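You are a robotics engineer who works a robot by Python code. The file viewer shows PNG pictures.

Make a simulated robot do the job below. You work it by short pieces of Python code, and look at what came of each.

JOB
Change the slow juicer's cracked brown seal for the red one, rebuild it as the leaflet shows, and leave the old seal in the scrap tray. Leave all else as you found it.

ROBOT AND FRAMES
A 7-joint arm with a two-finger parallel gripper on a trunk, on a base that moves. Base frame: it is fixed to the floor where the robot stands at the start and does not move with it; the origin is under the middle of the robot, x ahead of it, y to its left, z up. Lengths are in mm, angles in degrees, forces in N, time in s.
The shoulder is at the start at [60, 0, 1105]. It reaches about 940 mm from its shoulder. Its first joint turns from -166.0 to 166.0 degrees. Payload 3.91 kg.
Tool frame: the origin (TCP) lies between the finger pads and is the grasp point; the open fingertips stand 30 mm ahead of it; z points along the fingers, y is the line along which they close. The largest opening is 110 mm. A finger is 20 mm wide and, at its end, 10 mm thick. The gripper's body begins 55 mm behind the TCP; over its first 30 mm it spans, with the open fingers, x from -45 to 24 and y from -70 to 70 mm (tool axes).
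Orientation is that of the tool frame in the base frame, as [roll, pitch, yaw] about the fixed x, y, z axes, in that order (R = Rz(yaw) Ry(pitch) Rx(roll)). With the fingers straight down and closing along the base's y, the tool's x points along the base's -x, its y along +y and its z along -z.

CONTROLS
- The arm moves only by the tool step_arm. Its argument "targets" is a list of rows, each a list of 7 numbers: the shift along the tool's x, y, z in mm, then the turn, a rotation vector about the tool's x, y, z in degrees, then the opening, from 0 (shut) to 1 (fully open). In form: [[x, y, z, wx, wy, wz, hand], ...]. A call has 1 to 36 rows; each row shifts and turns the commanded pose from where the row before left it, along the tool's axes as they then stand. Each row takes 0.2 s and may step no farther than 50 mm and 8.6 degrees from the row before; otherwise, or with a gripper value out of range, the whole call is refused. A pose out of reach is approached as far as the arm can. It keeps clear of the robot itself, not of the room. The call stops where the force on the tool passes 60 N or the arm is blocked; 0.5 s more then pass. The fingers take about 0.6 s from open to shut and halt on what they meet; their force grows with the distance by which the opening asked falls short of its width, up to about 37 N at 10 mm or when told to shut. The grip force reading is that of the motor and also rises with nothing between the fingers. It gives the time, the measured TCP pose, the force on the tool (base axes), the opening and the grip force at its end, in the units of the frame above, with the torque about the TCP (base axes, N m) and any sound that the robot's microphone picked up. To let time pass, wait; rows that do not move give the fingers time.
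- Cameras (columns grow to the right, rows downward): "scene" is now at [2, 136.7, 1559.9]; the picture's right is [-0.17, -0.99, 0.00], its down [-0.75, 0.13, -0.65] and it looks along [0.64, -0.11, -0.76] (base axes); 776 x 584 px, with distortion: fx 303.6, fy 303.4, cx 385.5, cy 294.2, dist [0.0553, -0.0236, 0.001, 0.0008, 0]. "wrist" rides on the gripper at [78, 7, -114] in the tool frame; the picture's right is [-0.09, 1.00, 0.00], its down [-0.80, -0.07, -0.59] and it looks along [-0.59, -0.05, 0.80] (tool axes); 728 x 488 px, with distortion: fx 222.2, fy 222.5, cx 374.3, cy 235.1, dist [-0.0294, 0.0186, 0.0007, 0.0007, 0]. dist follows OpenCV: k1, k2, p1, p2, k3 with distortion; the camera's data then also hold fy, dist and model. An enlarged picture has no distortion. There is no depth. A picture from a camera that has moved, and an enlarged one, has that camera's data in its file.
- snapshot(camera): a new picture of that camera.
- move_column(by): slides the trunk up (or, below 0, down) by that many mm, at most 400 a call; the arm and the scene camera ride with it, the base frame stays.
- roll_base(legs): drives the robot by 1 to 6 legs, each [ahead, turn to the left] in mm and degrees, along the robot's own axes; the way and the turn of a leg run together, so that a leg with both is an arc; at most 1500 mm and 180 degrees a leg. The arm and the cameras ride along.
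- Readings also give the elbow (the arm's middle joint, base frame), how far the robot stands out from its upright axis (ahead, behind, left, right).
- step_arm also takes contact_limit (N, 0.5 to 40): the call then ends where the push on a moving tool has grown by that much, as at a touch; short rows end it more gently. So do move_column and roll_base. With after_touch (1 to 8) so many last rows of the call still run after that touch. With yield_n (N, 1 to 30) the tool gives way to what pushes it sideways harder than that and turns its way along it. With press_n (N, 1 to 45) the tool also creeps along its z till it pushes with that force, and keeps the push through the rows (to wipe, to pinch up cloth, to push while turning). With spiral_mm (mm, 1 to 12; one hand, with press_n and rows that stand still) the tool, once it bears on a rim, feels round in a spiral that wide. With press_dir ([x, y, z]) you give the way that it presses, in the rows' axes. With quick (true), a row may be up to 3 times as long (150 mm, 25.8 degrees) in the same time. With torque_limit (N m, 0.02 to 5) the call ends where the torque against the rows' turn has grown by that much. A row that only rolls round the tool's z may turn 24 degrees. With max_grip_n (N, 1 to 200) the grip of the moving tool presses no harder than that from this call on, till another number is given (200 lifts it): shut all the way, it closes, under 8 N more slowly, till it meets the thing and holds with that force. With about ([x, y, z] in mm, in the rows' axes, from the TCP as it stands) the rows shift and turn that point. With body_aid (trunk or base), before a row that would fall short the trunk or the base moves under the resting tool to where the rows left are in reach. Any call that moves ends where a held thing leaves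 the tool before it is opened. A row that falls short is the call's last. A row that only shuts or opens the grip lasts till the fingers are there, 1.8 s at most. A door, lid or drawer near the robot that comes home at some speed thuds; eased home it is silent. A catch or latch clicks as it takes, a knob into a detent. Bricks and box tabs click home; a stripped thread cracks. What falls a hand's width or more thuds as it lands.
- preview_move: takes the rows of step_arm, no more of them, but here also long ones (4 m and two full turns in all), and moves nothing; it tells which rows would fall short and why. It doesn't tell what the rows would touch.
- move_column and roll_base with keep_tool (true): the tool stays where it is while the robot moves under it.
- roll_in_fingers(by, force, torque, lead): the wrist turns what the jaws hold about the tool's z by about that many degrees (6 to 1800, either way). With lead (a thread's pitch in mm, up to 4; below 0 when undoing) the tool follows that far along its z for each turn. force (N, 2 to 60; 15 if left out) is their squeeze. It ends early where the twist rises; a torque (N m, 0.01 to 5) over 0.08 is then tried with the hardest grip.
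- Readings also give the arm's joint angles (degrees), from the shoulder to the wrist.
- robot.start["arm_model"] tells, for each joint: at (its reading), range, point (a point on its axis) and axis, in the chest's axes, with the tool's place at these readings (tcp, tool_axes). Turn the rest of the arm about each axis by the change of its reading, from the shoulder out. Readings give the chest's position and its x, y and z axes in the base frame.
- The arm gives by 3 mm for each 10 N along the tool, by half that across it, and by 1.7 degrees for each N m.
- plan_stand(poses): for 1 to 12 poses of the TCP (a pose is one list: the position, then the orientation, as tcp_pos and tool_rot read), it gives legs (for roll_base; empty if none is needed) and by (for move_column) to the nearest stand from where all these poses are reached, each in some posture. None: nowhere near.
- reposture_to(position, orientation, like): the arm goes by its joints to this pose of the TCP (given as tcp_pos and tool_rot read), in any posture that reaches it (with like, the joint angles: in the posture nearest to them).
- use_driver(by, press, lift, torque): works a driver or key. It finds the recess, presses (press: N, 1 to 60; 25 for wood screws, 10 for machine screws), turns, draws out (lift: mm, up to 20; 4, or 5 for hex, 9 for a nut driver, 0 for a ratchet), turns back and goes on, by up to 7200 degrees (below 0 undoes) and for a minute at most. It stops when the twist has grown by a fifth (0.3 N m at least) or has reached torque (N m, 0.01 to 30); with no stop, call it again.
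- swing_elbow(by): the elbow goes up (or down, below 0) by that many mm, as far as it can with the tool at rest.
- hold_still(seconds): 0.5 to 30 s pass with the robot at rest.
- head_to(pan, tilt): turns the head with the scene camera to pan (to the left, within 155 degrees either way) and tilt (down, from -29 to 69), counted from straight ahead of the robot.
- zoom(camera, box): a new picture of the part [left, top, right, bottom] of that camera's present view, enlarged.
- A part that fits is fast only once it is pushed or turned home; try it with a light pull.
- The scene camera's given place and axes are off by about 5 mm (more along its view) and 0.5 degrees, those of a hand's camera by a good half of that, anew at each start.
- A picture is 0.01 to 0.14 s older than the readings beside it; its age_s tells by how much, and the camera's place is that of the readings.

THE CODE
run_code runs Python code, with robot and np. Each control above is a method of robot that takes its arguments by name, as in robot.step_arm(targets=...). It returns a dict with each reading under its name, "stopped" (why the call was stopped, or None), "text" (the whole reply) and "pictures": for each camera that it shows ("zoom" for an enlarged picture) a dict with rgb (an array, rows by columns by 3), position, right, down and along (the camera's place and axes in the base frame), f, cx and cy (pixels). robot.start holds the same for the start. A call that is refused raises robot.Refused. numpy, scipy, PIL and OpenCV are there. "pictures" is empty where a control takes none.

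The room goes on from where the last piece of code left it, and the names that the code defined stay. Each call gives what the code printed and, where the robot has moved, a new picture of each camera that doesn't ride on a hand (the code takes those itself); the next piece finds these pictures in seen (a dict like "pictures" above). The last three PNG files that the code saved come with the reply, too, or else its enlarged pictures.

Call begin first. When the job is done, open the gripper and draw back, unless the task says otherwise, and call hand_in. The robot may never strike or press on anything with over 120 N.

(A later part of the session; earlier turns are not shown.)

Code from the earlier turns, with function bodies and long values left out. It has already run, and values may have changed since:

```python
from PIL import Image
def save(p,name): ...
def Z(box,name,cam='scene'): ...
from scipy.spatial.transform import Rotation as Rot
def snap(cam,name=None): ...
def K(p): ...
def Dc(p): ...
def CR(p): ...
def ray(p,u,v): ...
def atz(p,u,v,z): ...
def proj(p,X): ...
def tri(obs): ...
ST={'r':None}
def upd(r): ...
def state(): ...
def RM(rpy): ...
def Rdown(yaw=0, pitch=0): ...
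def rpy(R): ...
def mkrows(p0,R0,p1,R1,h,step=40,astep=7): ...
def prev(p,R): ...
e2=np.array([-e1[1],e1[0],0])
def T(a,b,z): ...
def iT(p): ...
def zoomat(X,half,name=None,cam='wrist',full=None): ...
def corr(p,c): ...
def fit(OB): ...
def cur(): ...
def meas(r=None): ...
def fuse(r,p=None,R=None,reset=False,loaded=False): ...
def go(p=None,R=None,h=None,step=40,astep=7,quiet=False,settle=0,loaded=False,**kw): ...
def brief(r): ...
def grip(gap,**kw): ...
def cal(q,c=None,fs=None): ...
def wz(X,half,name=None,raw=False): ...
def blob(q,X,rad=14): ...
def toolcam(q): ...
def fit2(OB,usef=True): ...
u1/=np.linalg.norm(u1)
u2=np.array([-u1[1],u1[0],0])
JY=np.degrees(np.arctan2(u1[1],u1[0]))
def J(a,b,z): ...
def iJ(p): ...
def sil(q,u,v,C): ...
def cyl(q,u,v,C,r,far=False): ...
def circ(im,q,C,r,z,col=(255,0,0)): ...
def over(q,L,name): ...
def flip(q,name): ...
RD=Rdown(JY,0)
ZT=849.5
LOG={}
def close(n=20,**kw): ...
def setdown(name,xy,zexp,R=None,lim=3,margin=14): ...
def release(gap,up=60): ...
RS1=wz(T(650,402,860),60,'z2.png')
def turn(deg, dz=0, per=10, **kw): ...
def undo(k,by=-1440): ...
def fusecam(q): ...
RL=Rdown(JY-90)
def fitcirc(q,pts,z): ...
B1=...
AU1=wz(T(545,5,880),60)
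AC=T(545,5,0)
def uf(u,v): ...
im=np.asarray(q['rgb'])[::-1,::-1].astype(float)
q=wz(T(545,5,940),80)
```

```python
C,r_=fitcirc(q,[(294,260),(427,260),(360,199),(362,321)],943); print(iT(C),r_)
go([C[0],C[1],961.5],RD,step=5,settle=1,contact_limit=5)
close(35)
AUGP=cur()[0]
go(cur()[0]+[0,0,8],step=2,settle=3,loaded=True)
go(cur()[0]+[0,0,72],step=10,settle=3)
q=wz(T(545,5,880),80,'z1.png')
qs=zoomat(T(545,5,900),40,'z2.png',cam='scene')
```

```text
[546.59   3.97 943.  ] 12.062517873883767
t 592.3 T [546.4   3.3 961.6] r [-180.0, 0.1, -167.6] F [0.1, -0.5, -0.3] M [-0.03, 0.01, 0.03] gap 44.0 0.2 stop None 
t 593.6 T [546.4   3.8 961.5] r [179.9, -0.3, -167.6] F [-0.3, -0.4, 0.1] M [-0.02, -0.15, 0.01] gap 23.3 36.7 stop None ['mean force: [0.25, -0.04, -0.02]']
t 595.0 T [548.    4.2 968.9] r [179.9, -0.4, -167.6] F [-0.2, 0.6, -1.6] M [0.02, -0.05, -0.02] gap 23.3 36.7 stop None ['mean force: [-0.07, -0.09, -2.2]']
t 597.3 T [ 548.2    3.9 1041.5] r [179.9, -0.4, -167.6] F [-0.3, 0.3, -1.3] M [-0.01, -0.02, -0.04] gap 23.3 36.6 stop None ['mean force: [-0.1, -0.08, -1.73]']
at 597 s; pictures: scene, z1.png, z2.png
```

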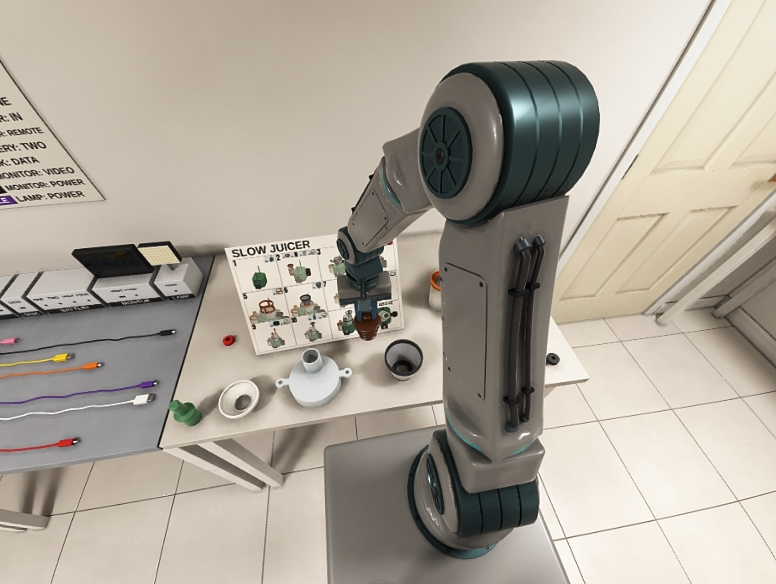

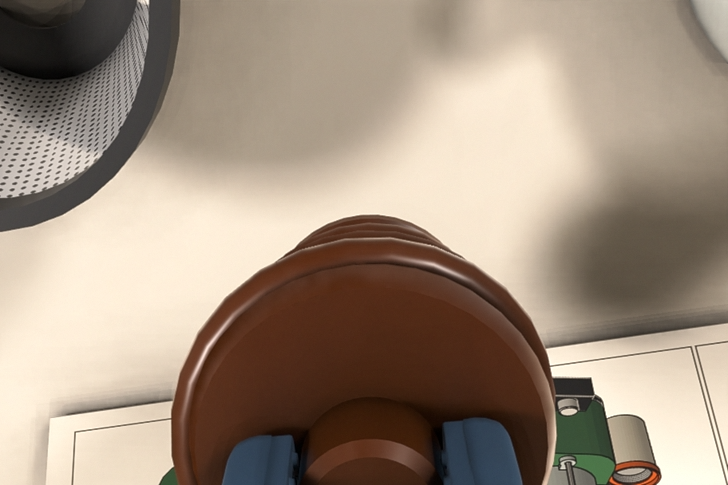

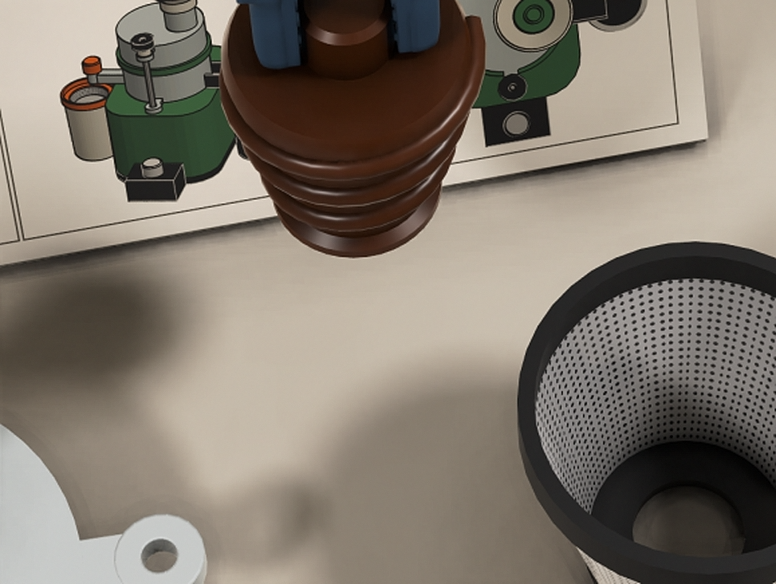

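```python
go(cur()[0]+[0,0,40],quiet=True)
r=setdown('aug2',T(525,-190,0),961.5,margin=10,lim=4)
p=cur()[0]
go(p-[0,0,3.0],loaded=True,settle=2)
for i in range(6):
    go(cur()[0]+u2*2.5,loaded=True,settle=2)
q=wz(cur()[0]-[0,0,60],80,'z1.png')
```

```text
touch [ 525.14 -189.32  961.2 ] [-0.4, 0.5, -2.1] 23.3
t 603.6 T [ 525.2 -189.1  961. ] r [-179.9, 0.1, -167.4] F [1.1, -0.2, 4.7] M [-0.07, 0.03, -0.02] gap 23.3 37.0 stop None ['mean force: [-0.21, 0.4, 5.67]']
t 604.3 T [ 524.5 -189.5  959.6] r [-179.5, -0.1, -167.6] F [-0.3, -3.7, 5.9] M [-0.22, 0.06, 0.0] gap 23.3 36.4 stop None ['mean force: [-0.82, -3.42, 5.82]']
t 605.1 T [ 525.6 -187.9  960.5] r [-179.1, 0.0, -167.8] F [0.1, -5.6, 8.7] M [-0.48, 0.02, 0.04] gap 23.3 36.9 stop None ['mean force: [0.15, -5.58, 8.16]']
t 605.9 T [ 525.7 -182.8  960. ] r [-179.9, 0.3, -167.6] F [0.2, -0.7, 8.4] M [0.05, -0.02, -0.01] gap 23.3 36.4 stop None ['mean force: [0.13, -1.96, 8.14]']
t 606.6 T [ 527.  -181.3  961.3] r [-179.3, 0.2, -167.5] F [0.6, -2.8, 8.4] M [-0.26, -0.02, 0.0] gap 23.3 36.8 stop None ['mean force: [0.69, -3.8, 7.76]']
t 607.3 T [ 527.2 -179.6  961.1] r [-178.9, 0.2, -167.6] F [0.4, -6.2, 8.0] M [-0.54, -0.05, 0.0] gap 23.3 37.1 stop None ['mean force: [0.98, -5.94, 8.03]']
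t 608.0 T [ 526.3 -176.1  960.4] r [-179.6, 0.3, -167.4] F [1.0, -2.1, 7.3] M [-0.1, -0.03, 0.01] gap 23.3 37.2 stop None ['mean force: [0.46, -1.08, 6.94]']
at 608 s; pictures: scene, z1.png
```

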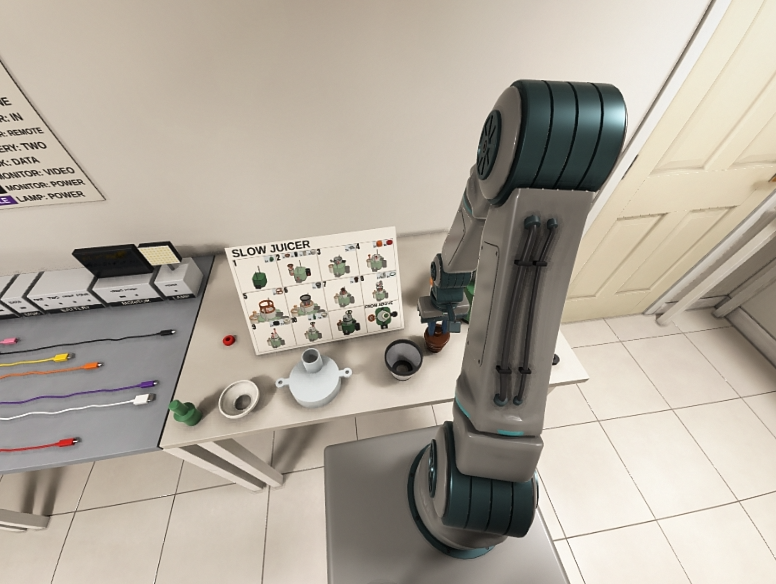

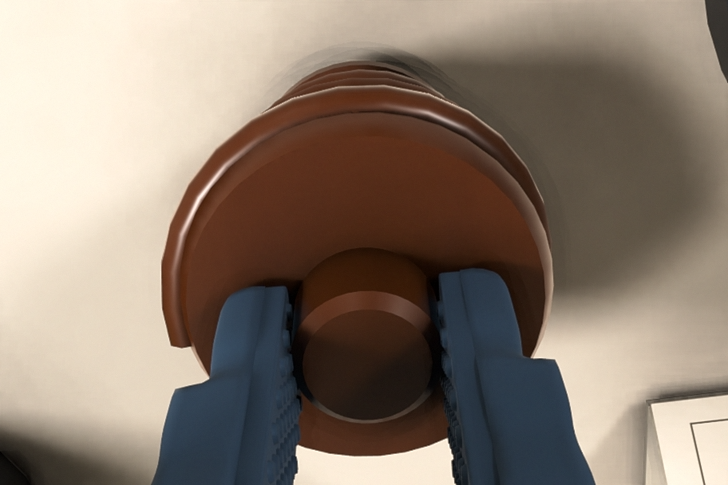

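```python
go(cur()[0]+[0,0,10],step=2,settle=3,loaded=True)
go(cur()[0]+[0,0,70],step=10,settle=3)
q=wz(T(525,-185,860),80,'z1.png')
qs=zoomat(T(525,-185,890),40,'z2.png',cam='scene')
```

```text
t 609.7 T [ 525.  -173.9  967.5] r [-179.9, 0.1, -167.4] F [0.2, -0.6, -2.6] M [-0.03, 0.0, 0.0] gap 23.3 36.6 stop None ['mean force: [-0.26, 0.11, -1.87]']
t 611.8 T [ 525.8 -175.4 1037.7] r [-179.9, 0.1, -167.4] F [0.0, 0.8, -2.0] M [0.02, -0.01, 0.02] gap 23.3 37.2 stop None ['mean force: [0.06, -0.45, -1.35]']
at 612 s; pictures: scene, z1.png, z2.png
```

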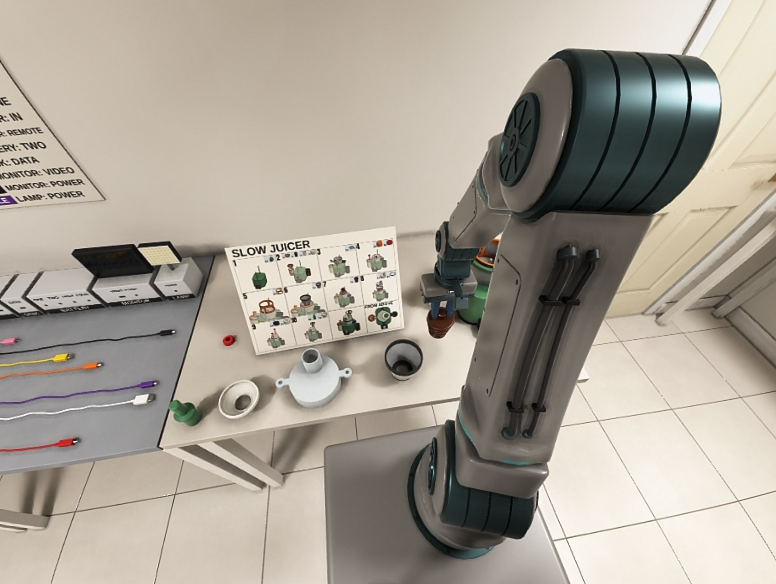

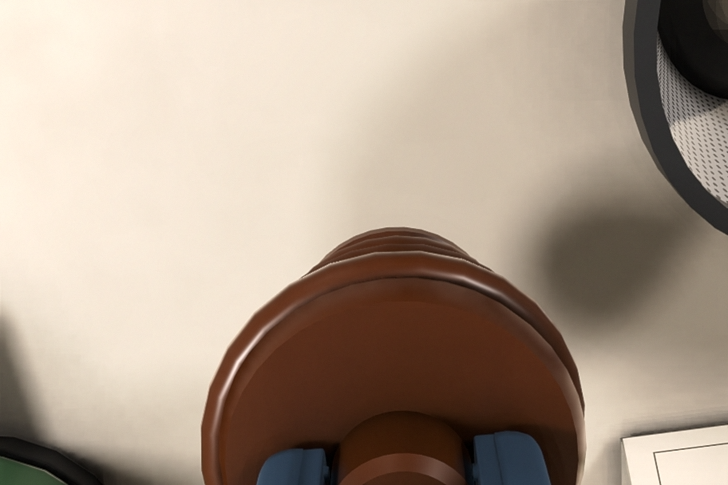

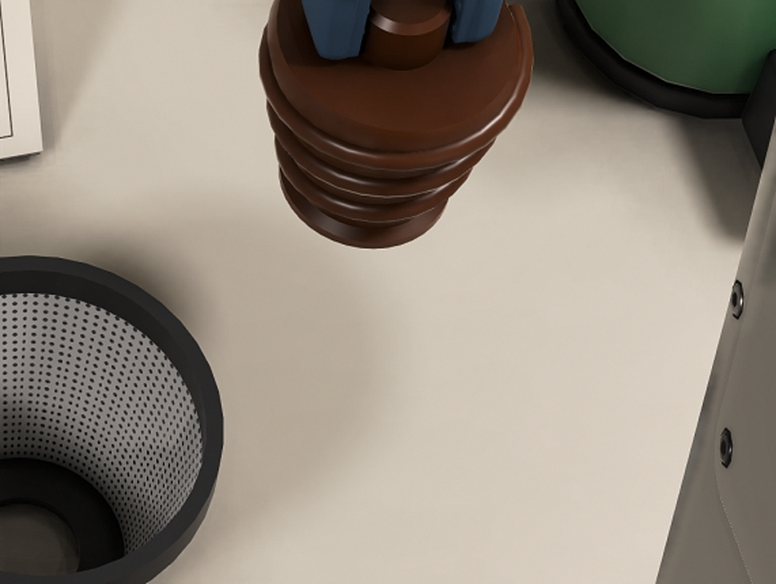

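```python
th=38
RT=Rot.from_rotvec(np.radians(th)*u1).as_matrix()@RD
print(RT[:,2],RT[:,2]@e2)
tip=T(482,-175,ZT+8)
pt=tip-RT[:,2]*111.5; print(iT(pt))
go(cur()[0]+[0,0,15],quiet=True)
prev(pt+[0,0,60],RT)
go(pt+[0,0,80],RT,step=15,astep=5)
go(pt+[0,0,12],RT,step=15,settle=1)
qs=zoomat(tip+[0,0,30],35,'z1.png',cam='scene')
print(ST['r']['elbow'])
```

```text
[-0.13  0.6  -0.79] 0.6156082994664351
[ 481.1  -243.64  945.36]
every row is in reach
t 614.7 T [ 481.5 -242.3 1026.3] r [141.9, 0.0, -167.7] F [0.2, 0.0, -2.0] M [-0.11, -0.02, -0.02] gap 23.3 37.1 stop None 
t 616.0 T [ 483.  -244.3  956. ] r [141.9, 0.0, -167.7] F [1.0, -0.4, -1.6] M [-0.07, -0.01, 0.05] gap 23.3 37.0 stop None 
[402.4, -213.7, 1433.4]
at 616 s; pictures: scene, z1.png
```

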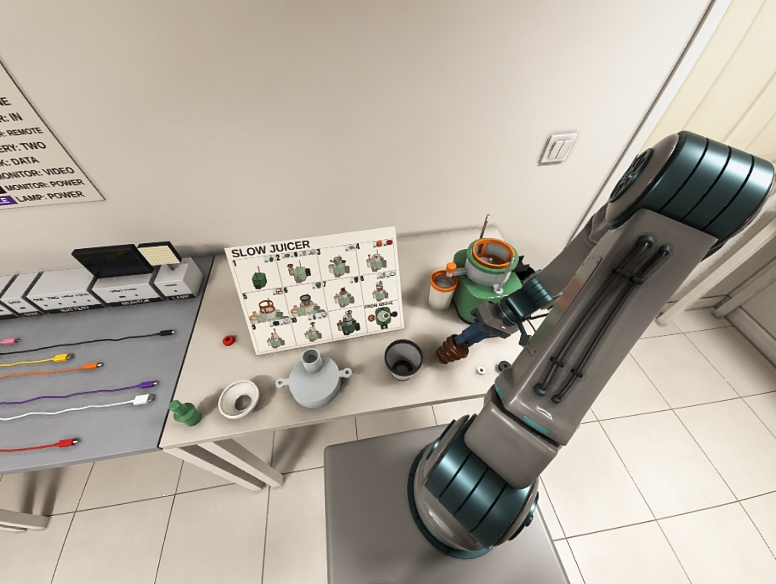

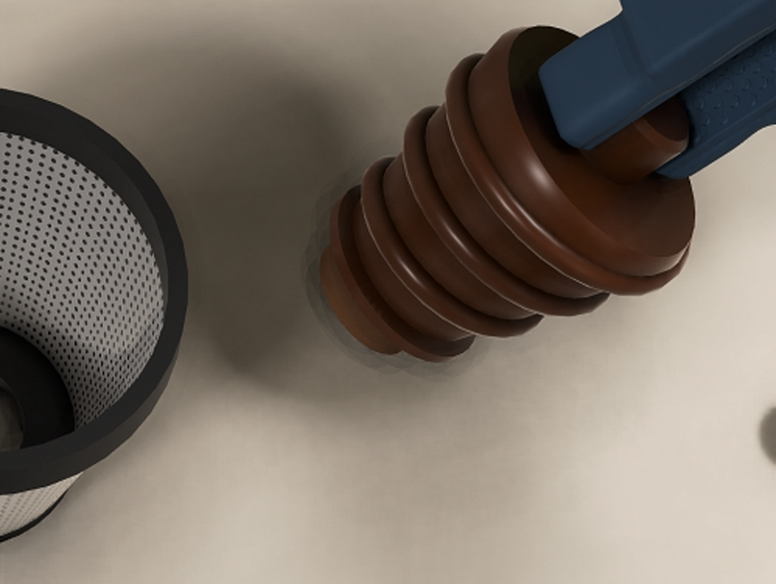

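```python
r=go(pt-[0,0,8],RT,step=1.5,contact_limit=3)
go(cur()[0]-[0,0,2.0],loaded=True,settle=2)
for i in range(5):
    r=go(cur()[0]-u2*2-[0,0,0.3 if ST['r']['mean force'][2]<2.5 else 0],loaded=True,settle=2)
qs=zoomat(tip+[0,0,30],35,'z1.png',cam='scene')
```

```text
t 618.6 T [ 480.9 -244.8  946.3] r [141.9, 0.0, -167.7] F [0.3, -0.3, -2.2] M [-0.04, -0.01, -0.02] gap 23.3 36.6 stop stopped in row 10: the force on the tool changed by as much as was asked; the commanded pose now lies on the row's line, as far along as the tool got ["stopped in row 10: the force on the tool changed by as much as was asked; the commanded pose now lies on the row's line, as far along as the tool got"]
t 619.2 T [ 481. -245.  946.] r [141.7, 0.0, -167.6] F [-0.3, -1.9, 3.0] M [0.08, 0.04, 0.03] gap 23.3 36.3 stop None ['mean force: [0.09, -1.75, 2.16]']
t 619.9 T [ 480.4 -245.9  946. ] r [141.4, 0.0, -167.7] F [-0.3, 0.5, 3.2] M [0.29, 0.03, 0.0] gap 23.3 36.8 stop None ['mean force: [0.02, 0.36, 2.12]']
t 620.6 T [ 481.4 -248.1  945.2] r [141.0, 0.1, -167.6] F [0.1, 2.8, 2.2] M [0.43, 0.03, -0.02] gap 23.3 37.4 stop None ['mean force: [0.45, 2.92, 2.14]']
t 621.3 T [ 481.3 -248.8  945.8] r [141.2, 0.0, -167.6] F [-0.3, 1.8, 3.1] M [0.4, 0.07, 0.01] gap 23.3 37.0 stop None ['mean force: [-0.64, 1.41, 3.09]']
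t 622.0 T [ 482.6 -251.7  944.7] r [141.0, 0.2, -167.5] F [0.1, 3.1, 2.8] M [0.44, 0.11, -0.04] gap 23.3 36.8 stop None ['mean force: [-0.42, 2.53, 2.97]']
t 622.7 T [ 481.6 -253.1  945. ] r [141.0, 0.2, -167.5] F [0.1, 2.7, 3.2] M [0.46, 0.08, -0.04] gap 23.3 36.3 stop None ['mean force: [-0.43, 2.94, 2.73]']
at 623 s; pictures: scene, z1.png
```

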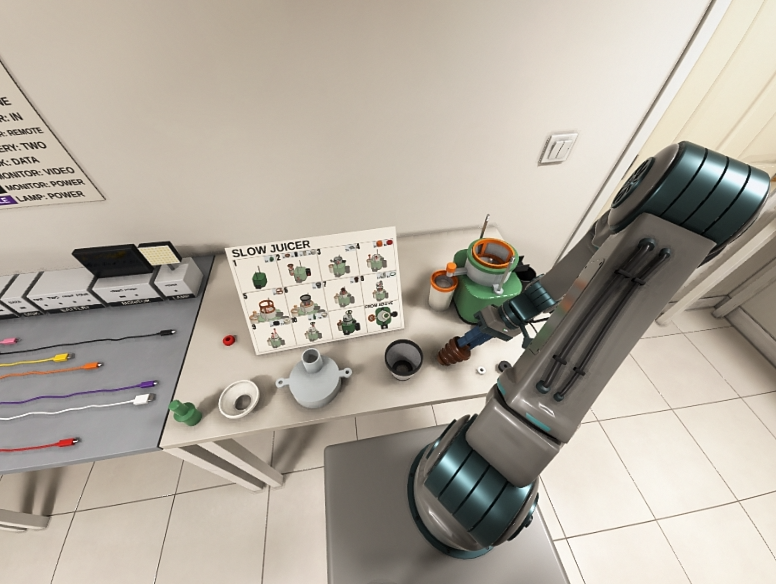

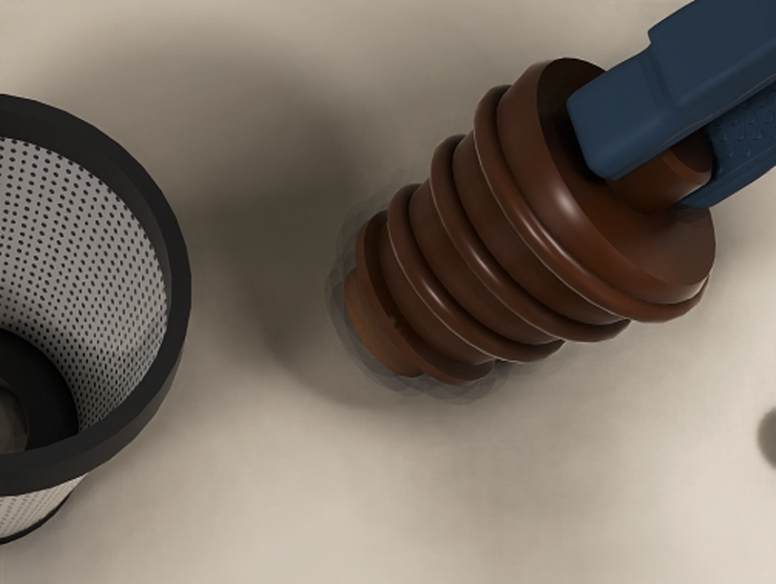

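```python
for i in range(6):
    r=go(cur()[0]-u2*1.5-[0,0,0.7],loaded=True,settle=2)
    if r['finger_gap']>24.6: break
qs=zoomat(tip+[0,0,30],35,'z1.png',cam='scene')
```

```text
t 623.4 T [ 481.3 -254.4  945.4] r [140.6, 0.1, -167.5] F [-0.4, 2.9, 5.3] M [0.6, 0.08, -0.05] gap 23.3 36.7 stop None ['mean force: [0.05, 3.53, 4.26]']
t 624.1 T [ 480.2 -254.9  944.7] r [140.4, -0.1, -167.5] F [0.3, 4.2, 5.1] M [0.72, 0.14, 0.0] gap 23.3 37.1 stop None ['mean force: [-0.71, 4.01, 4.72]']
t 624.8 T [ 481.7 -257.   943.8] r [140.4, 0.0, -167.6] F [-1.6, 4.2, 5.7] M [0.76, 0.2, -0.01] gap 23.3 37.5 stop None ['mean force: [-0.97, 4.57, 4.82]']
t 625.5 T [ 480.4 -258.5  943.3] r [140.1, -0.1, -167.6] F [-0.9, 5.0, 7.1] M [0.84, 0.2, -0.01] gap 23.4 37.1 stop None ['mean force: [-0.91, 4.81, 7.46]']
t 626.2 T [ 481.  -259.5  943. ] r [139.8, 0.1, -167.4] F [-1.7, 5.2, 7.4] M [0.98, 0.13, -0.01] gap 23.1 36.9 stop None ['mean force: [-0.78, 5.43, 7.01]']
t 627.0 T [ 480.5 -262.2  942.4] r [139.8, 0.0, -167.4] F [-1.1, 4.8, 7.1] M [0.96, 0.24, 0.02] gap 23.5 36.7 stop None ['mean force: [-1.04, 5.8, 7.37]']
at 627 s; pictures: scene, z1.png
```

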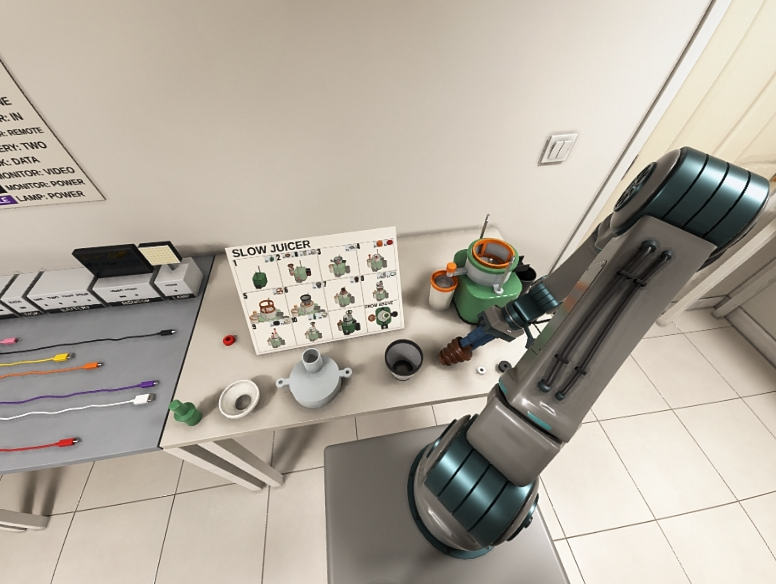

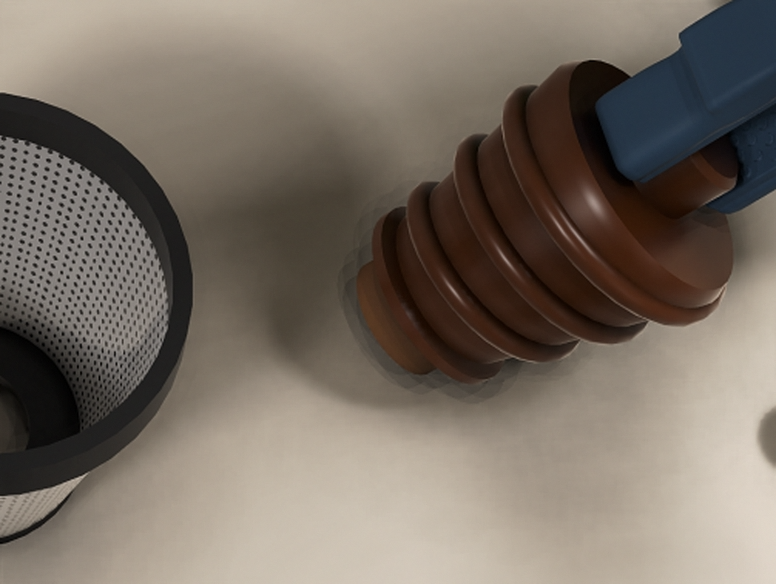

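```python
go(cur()[0]+u2*3+[0,0,8],loaded=True,settle=2,step=3)
go(cur()[0]+[0,0,110],step=15)
q=wz(cur()[0]+cur()[1][:,2]*40,80,'z2.png')
# horizontal, pointing left and toward the robot
go(T(520,-170,1200),RT,step=25,quiet=True)
RH=Rot.from_rotvec(np.radians(85)*u1).as_matrix()@RD
RH2=Rot.from_euler('z',25,degrees=True).as_matrix()@RH
prev(T(560,-60,1230),RH2)
```

```text
t 628.1 T [ 481.  -259.8  947.3] r [142.0, 0.0, -167.7] F [0.6, 0.7, -1.3] M [-0.1, -0.06, 0.01] gap 23.4 37.3 stop None ['mean force: [-0.33, -0.22, -1.55]']
t 630.1 T [ 481.7 -258.7 1057.2] r [142.0, 0.0, -167.7] F [0.0, -0.8, -1.8] M [-0.06, -0.01, 0.01] gap 23.1 37.3 stop None 
every row is in reach
at 632 s; pictures: scene, z2.png
```

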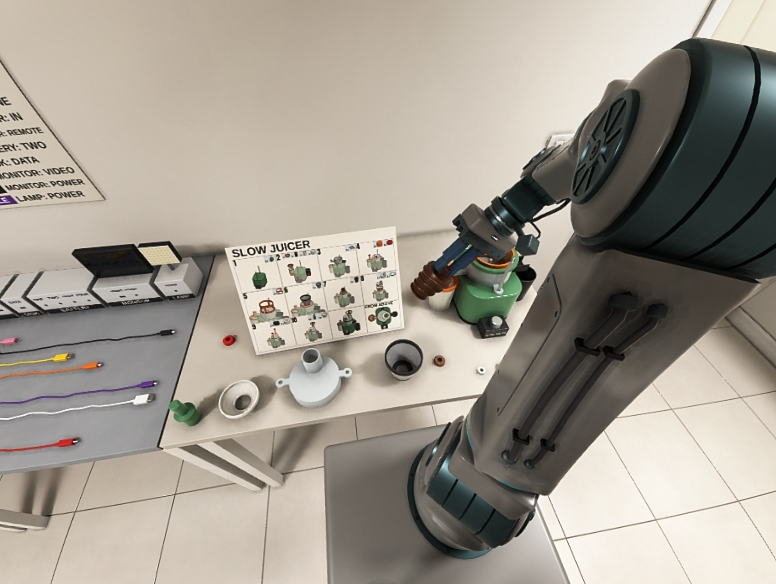

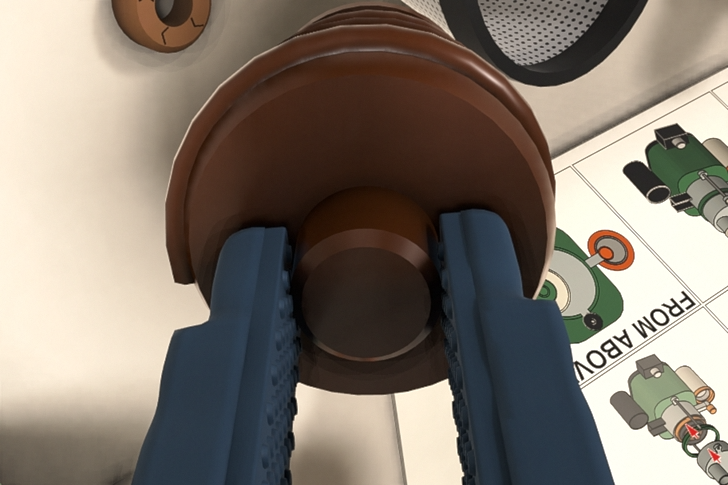

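```python
go(T(530,-60,1150),RD,step=25,astep=5,quiet=True)
r=setdown('aug',T(545,5,0),ZT+98,margin=20,lim=4)
if r['stopped']:
    go(cur()[0]-[0,0,0.5],loaded=True,settle=2)
    release(44,60)
    LOG['aug_pic4']=wz(T(545,5,920),80,'z1.png')
```

```text
touch [543.89   5.34 949.6 ] [0.2, 0.1, -1.7] 23.0
t 640.0 T [544.1   6.2 950.7] r [180.0, -0.1, -167.6] F [-0.1, 0.5, 0.2] M [-0.04, 0.02, 0.01] gap 23.0 37.1 stop None ['mean force: [-0.03, 0.44, -0.15]']
t 641.0 T [544.    5.  948.9] r [-179.9, -0.2, -167.7] F [-0.4, 0.2, 0.4] M [-0.05, -0.05, 0.02] gap 44.3 0.1 stop None ['mean force: [-0.19, 0.21, -0.15]']
t 642.1 T [ 544.1    6.6 1008.9] r [-179.9, -0.1, -167.6] F [0.1, 0.6, 0.4] M [0.0, -0.05, 0.02] gap 44.3 0.1 stop None
at 642 s; pictures: scene, z1.png
```

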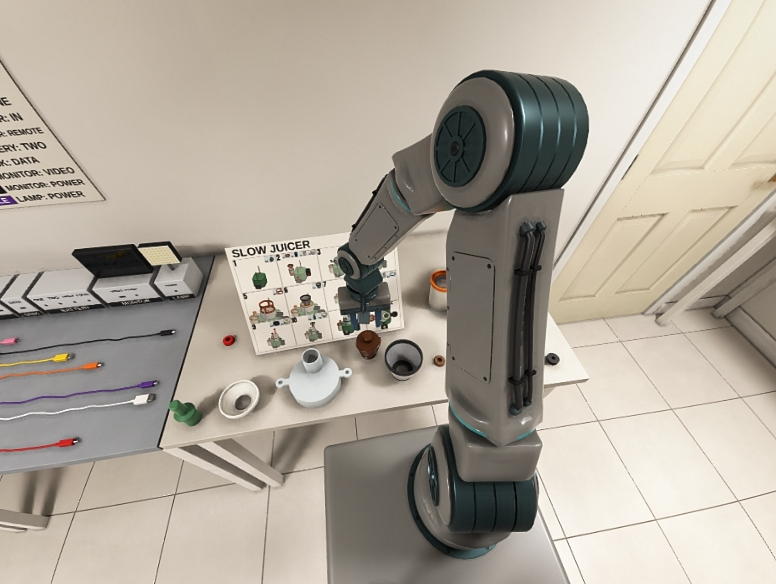

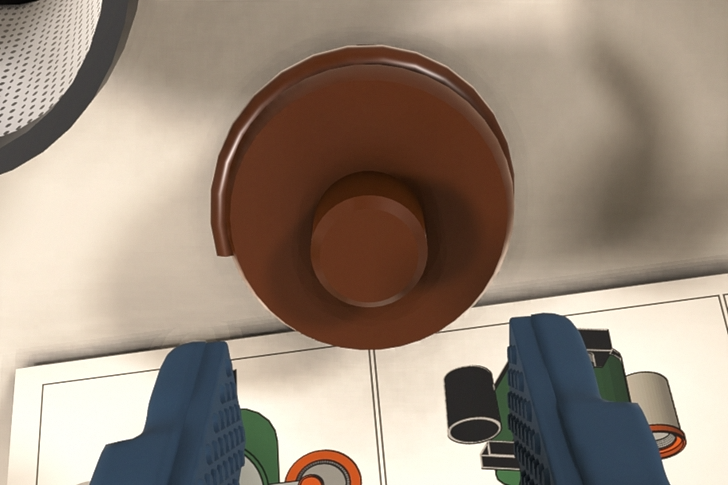

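```python
X,res=tri([(B1,364,253),(LOG['str_pic0'],364,193),(LOG['str_pic1'],369,192),(LOG['str_pic2'],366,175)]); print('shaft top',iJ(X),res)
go(T(530,50,1100),RD,h=50/110,quiet=True)
go(T(560,400,1080),RL,quiet=True)
go(T(640,405,1060),RL,quiet=True,step=20)
go(T(642,400,1000),RL,step=15,settle=2,contact_limit=4)
q=wz(T(642,380,860),110)
over(q,[(T(642.5,394,0),6.5,861.5),(T(642.5,394,0),15,851)],'z1.png')
w=cal(fusecam(snap('wrist','w.png')))
```

```text
shaft top [  -2.77    0.26 1032.31] [0.46, 0.28, 0.38, 0.57]
t 650.8 T [ 640.4  399.5 1000.7] r [179.7, 0.2, 102.3] F [0.6, 0.5, -0.5] M [-0.03, 0.02, -0.01] gap 50.0 0.1 stop None ['mean force: [0.03, -0.04, -0.41]']
at 651 s; pictures: scene, z1.png, w.png
```

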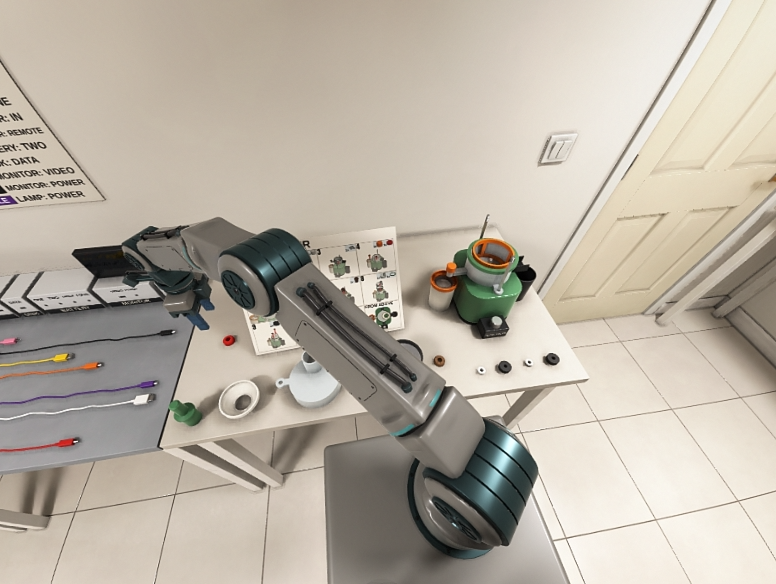

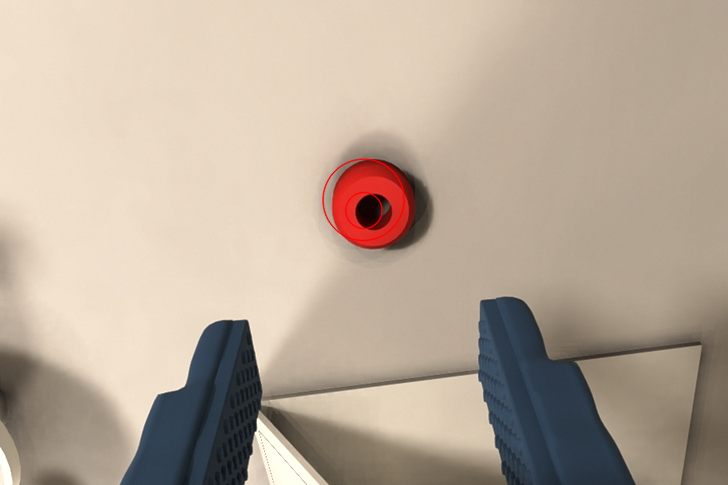

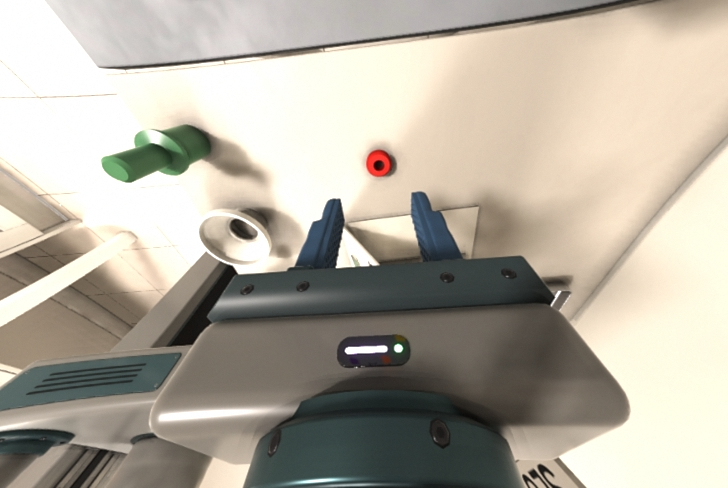

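```python
print(iT(atz(q,261,400,851)),iT(atz(q,701,343,851)))
C=atz(q,373.5,211,861.5); print(iT(C))
go([C[0],C[1],915],RL,step=6,settle=1,contact_limit=4)
go([C[0],C[1],905],RL,step=3,settle=2,contact_limit=4)
q=wz(C,60)
over(q,[(C,6.5,861.5),(C,15,851)],'z1.png')
```

```text
[588.37 311.33 851.  ] [777.79 318.97 851.  ]
[646.04 393.38 861.5 ]
t 655.0 T [645.8 394.3 914.7] r [-179.7, -0.3, 102.3] F [-0.4, 0.6, -0.2] M [0.01, 0.02, -0.02] gap 50.0 0.0 stop None 
t 656.5 T [644.7 393.9 905. ] r [-179.8, -0.3, 102.3] F [0.8, -0.7, 0.0] M [0.03, 0.0, 0.0] gap 50.0 0.0 stop None ['mean force: [0.18, 0.1, -0.14]']
at 657 s; pictures: scene, z1.png
```

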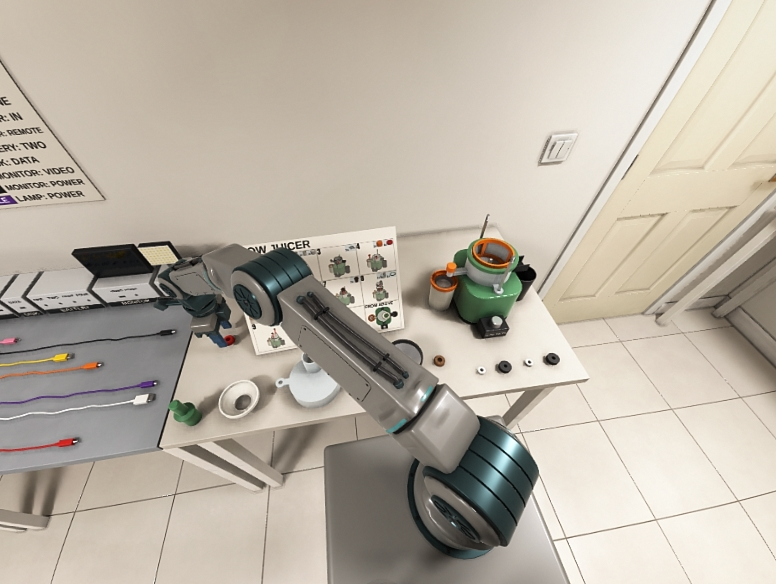

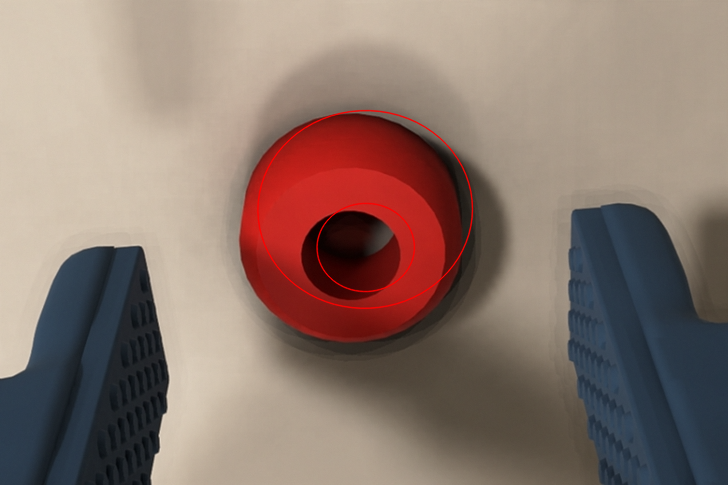

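```python
C,r_=fitcirc(q,[(301,255),(400,255),(351,211),(351,299)],862); print(iT(C),r_)
C2,r2=fitcirc(q,[(239,240),(462,228),(350,342)],859); print(iT(C2),r2)
go([C[0],C[1],882],RL,step=4,settle=1,contact_limit=4)
close(15)
go(cur()[0]+[0,0,25],step=5,settle=1)
LOG['red_pic']=wz(cur()[0]-[0,0,22],60,'z1.png')
q=LOG['red_pic']
```

```text
[643.98 392.67 862.  ] 6.568358358637044
[644.03 392.7  859.  ] 15.14626283812576
t 658.2 T [643.6 392.6 882.2] r [-180.0, -0.2, 102.5] F [-0.5, -0.9, 0.0] M [0.0, 0.01, 0.0] gap 50.0 0.1 stop None 
t 660.2 T [643.3 394.3 882.5] r [-179.9, -0.1, 102.5] F [-0.4, -0.2, -0.4] M [0.02, 0.02, 0.01] gap 28.8 14.1 stop None ['mean force: [0.03, -0.04, -0.07]']
t 661.6 T [642.1 392.6 906.7] r [-179.9, -0.1, 102.5] F [0.1, -1.0, 0.1] M [-0.04, 0.0, -0.01] gap 28.8 14.5 stop None
at 662 s; pictures: scene, z1.png
```

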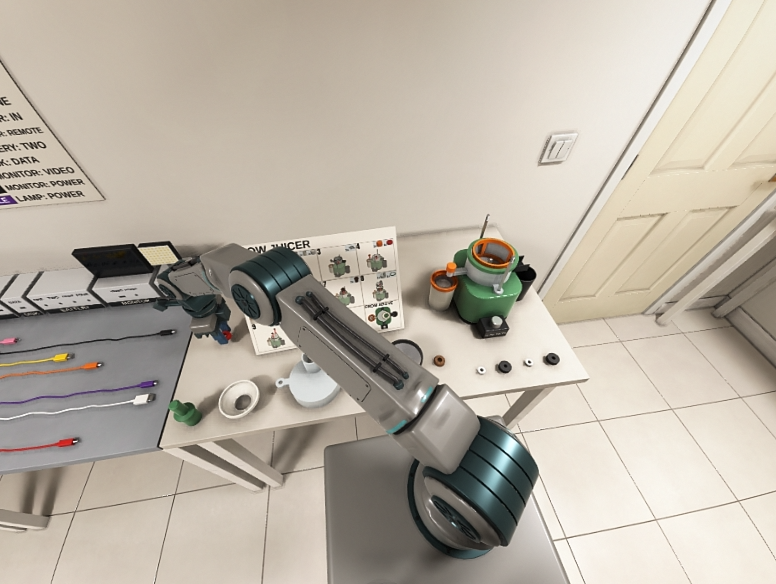

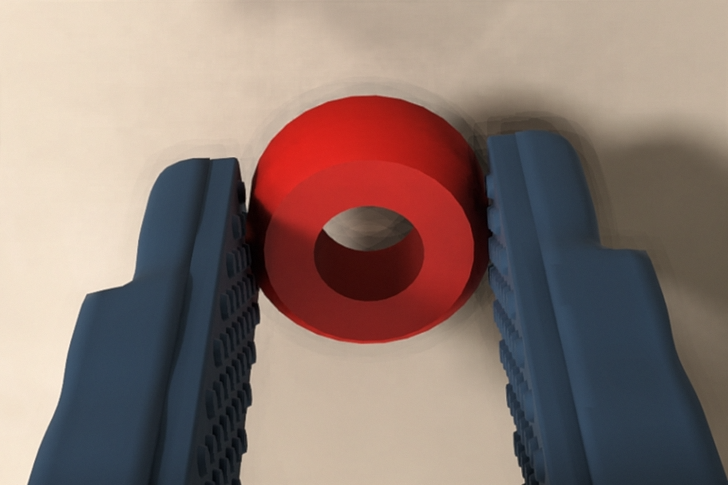

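```python
def intool(q,pts,zt):
    p0,R0=q['tool']; X=[]
    for u,v in pts:
        o,d=ray(q,u,v); o=R0.T@(o-p0); d=R0.T@d; X.append((o+d*(zt-o[2])/d[2])[:2])
    X=np.array(X)
    if len(X)<3: return X
    A=np.c_[2*X,np.ones(len(X))]; s=np.linalg.lstsq(A,(X**2).sum(1),rcond=None)[0]
    return s[:2],np.sqrt(s[2]+s[:2]@s[:2])
print(intool(q,[(314,255),(424,252),(369,206),(369,301)],20.5))
go(T(640,400,1070),RL,step=20,quiet=True)
go(T(540,380,1180),RL,quiet=True)
go(T(540,-100,1190),Rdown(JY-60),quiet=True)
go(J(0,0,1190),Rdown(JY-100),quiet=True)
go(J(0,0,1125),Rdown(JY-100),step=15,settle=2)
H1=wz(J(0,0,1025),50,'z1.png')
go(J(0,0,1125),Rdown(JY-30),step=15,settle=2)
H2=wz(J(0,0,1025),50,'z2.png')
```

```text
(array([-0.38,  0.41]), np.float64(6.64114330491682))
t 672.0 T [ 678.5 -357.7 1123.1] r [179.9, 0.0, 92.6] F [-0.6, -0.6, -0.8] M [-0.02, 0.03, 0.04] gap 28.8 14.3 stop None ['mean force: [-0.39, -0.12, -0.44]']
t 674.5 T [ 677.2 -357.9 1124.8] r [180.0, 0.0, 162.5] F [0.4, -0.2, 0.3] M [0.0, 0.01, -0.05] gap 28.8 14.5 stop None ['mean force: [0.22, -0.48, 0.3]']
at 675 s; pictures: scene, z1.png, z2.png
```

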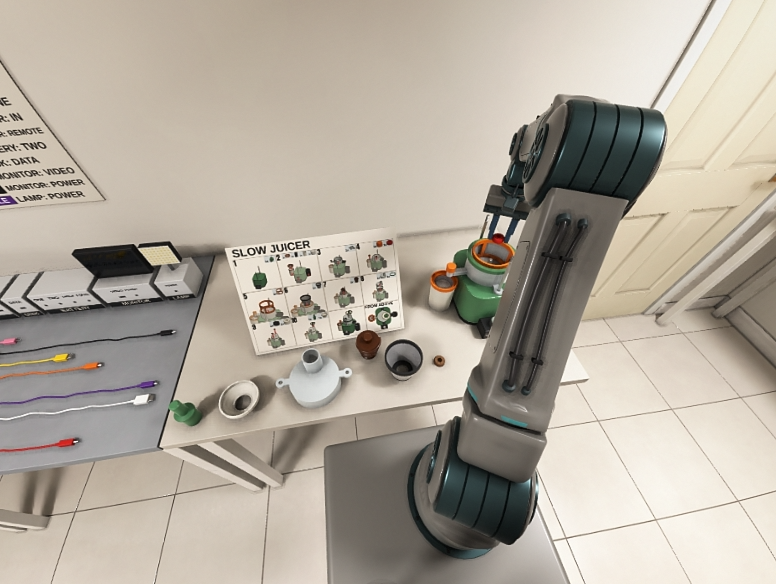

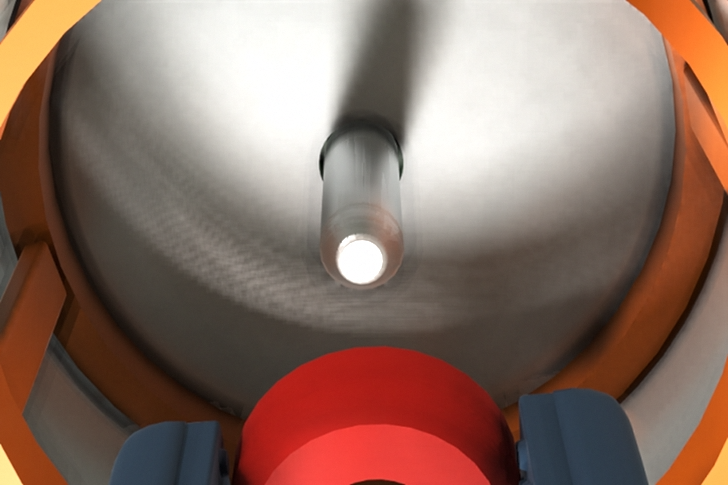

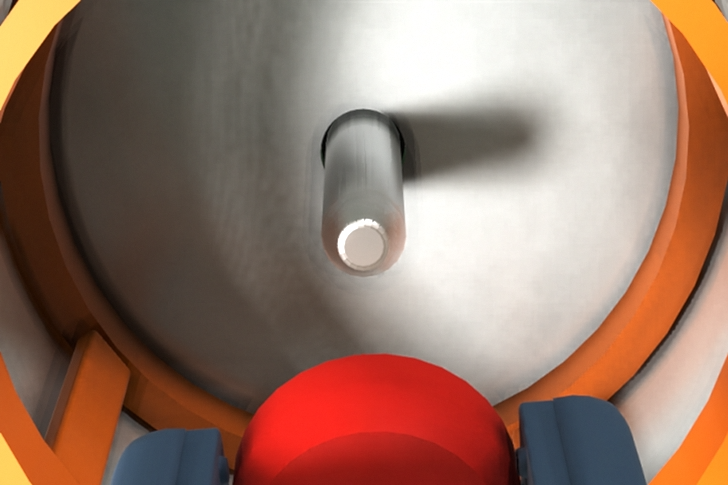

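```python
X,res=tri([(H1,361,260.5),(H2,364,245)]); print(iJ(X),res)
print(iJ(atz(H1,361.5,160,984.5)),iJ(atz(H2,363,151,984.5)))
for z in (1024,1028,1032): print(z,iJ(atz(H1,361,260.5,z)),iJ(atz(H2,364,245,z)))
R30=Rdown(JY-30)
go(J(0.3,0,1100),R30,step=5,settle=2)
H3=wz(J(0,0,1025),50,'z1.png')
```

```text
[  -1.24   -0.6  1027.16] [0.53, 0.53]
[ -0.8   -0.79 984.5 ] [ -1.29  -0.35 984.5 ]
1024 [  -1.38   -2.31 1024.  ] [  -0.52   -0.77 1024.  ]
1028 [  -0.99   -0.82 1028.  ] [  -1.74    0.08 1028.  ]
1032 [  -0.6     0.67 1032.  ] [  -2.95    0.93 1032.  ]
t 676.0 T [ 677.4 -357.4 1099.5] r [-180.0, 0.1, 162.4] F [0.4, 0.5, 0.3] M [0.0, 0.02, 0.0] gap 28.8 13.7 stop None ['mean force: [-0.26, 0.27, -0.27]']
at 676 s; pictures: scene, z1.png
```

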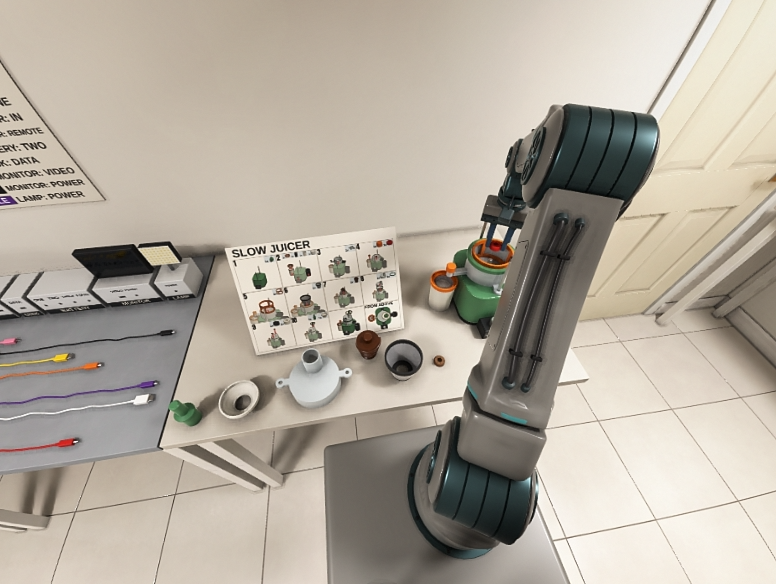

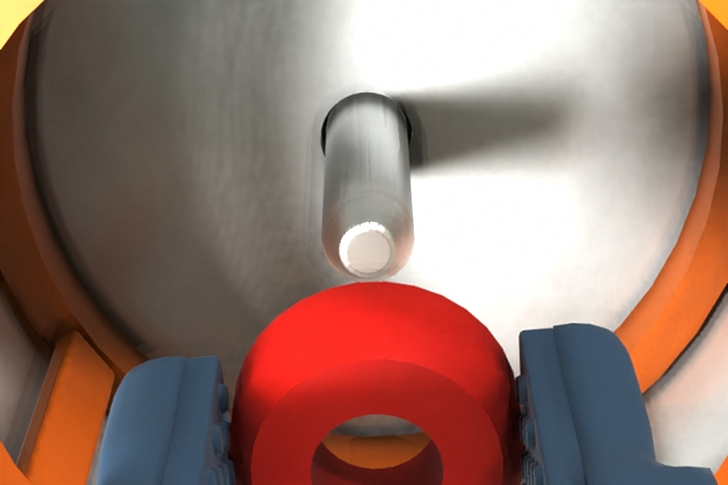

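```python
X=atz(H3,368,251,1027); print(iJ(X))
tgt=X-R30@np.array([-0.38,0.41,0]); SH=X.copy()
go([tgt[0],tgt[1],1066],R30,step=6,settle=1,contact_limit=4)
r=go([tgt[0],tgt[1],1047],R30,step=2,settle=2,contact_limit=4)
q=wz(cur()[0]-[0,0,22],60,'z1.png')
```

```text
[  -0.58    0.06 1027.  ]
t 677.9 T [ 676.9 -358.9 1065.4] r [-180.0, 0.1, 162.4] F [-1.7, 0.0, -0.7] M [0.01, -0.03, -0.02] gap 28.8 13.9 stop None 
t 680.5 T [ 675.5 -358.4 1045.9] r [-180.0, 0.1, 162.4] F [0.1, 0.1, -0.1] M [-0.01, -0.03, 0.01] gap 28.8 14.4 stop None ['mean force: [0.09, -0.76, 0.12]']
at 681 s; pictures: scene, z1.png
```

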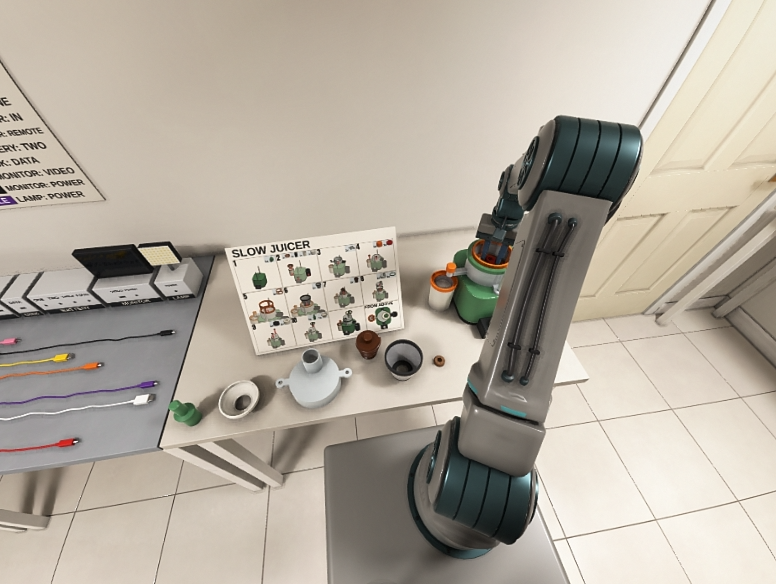

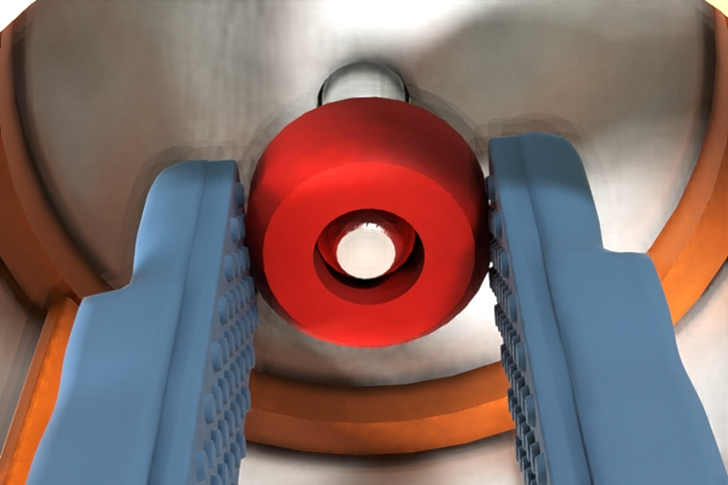

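```python
p=cur()[0]
r=go([p[0],p[1],1012],R30,step=2,settle=2,contact_limit=6,loaded=True)
q=wz(cur()[0]-[0,0,22],60,'z1.png')
```

```text
t 684.8 T [ 676.  -357.9 1015.7] r [-180.0, 0.1, 162.4] F [-0.7, 0.5, 0.3] M [0.01, 0.01, -0.02] gap 28.7 14.3 stop stopped in row 19: the force on the tool changed by as much as was asked; the commanded pose now lies on the row's line, as far along as the tool got ["stopped in row 19: the force on the tool changed by as much as was asked; the commanded pose now lies on the row's line, as far along as the tool got"]
at 685 s; pictures: scene, z1.png
```

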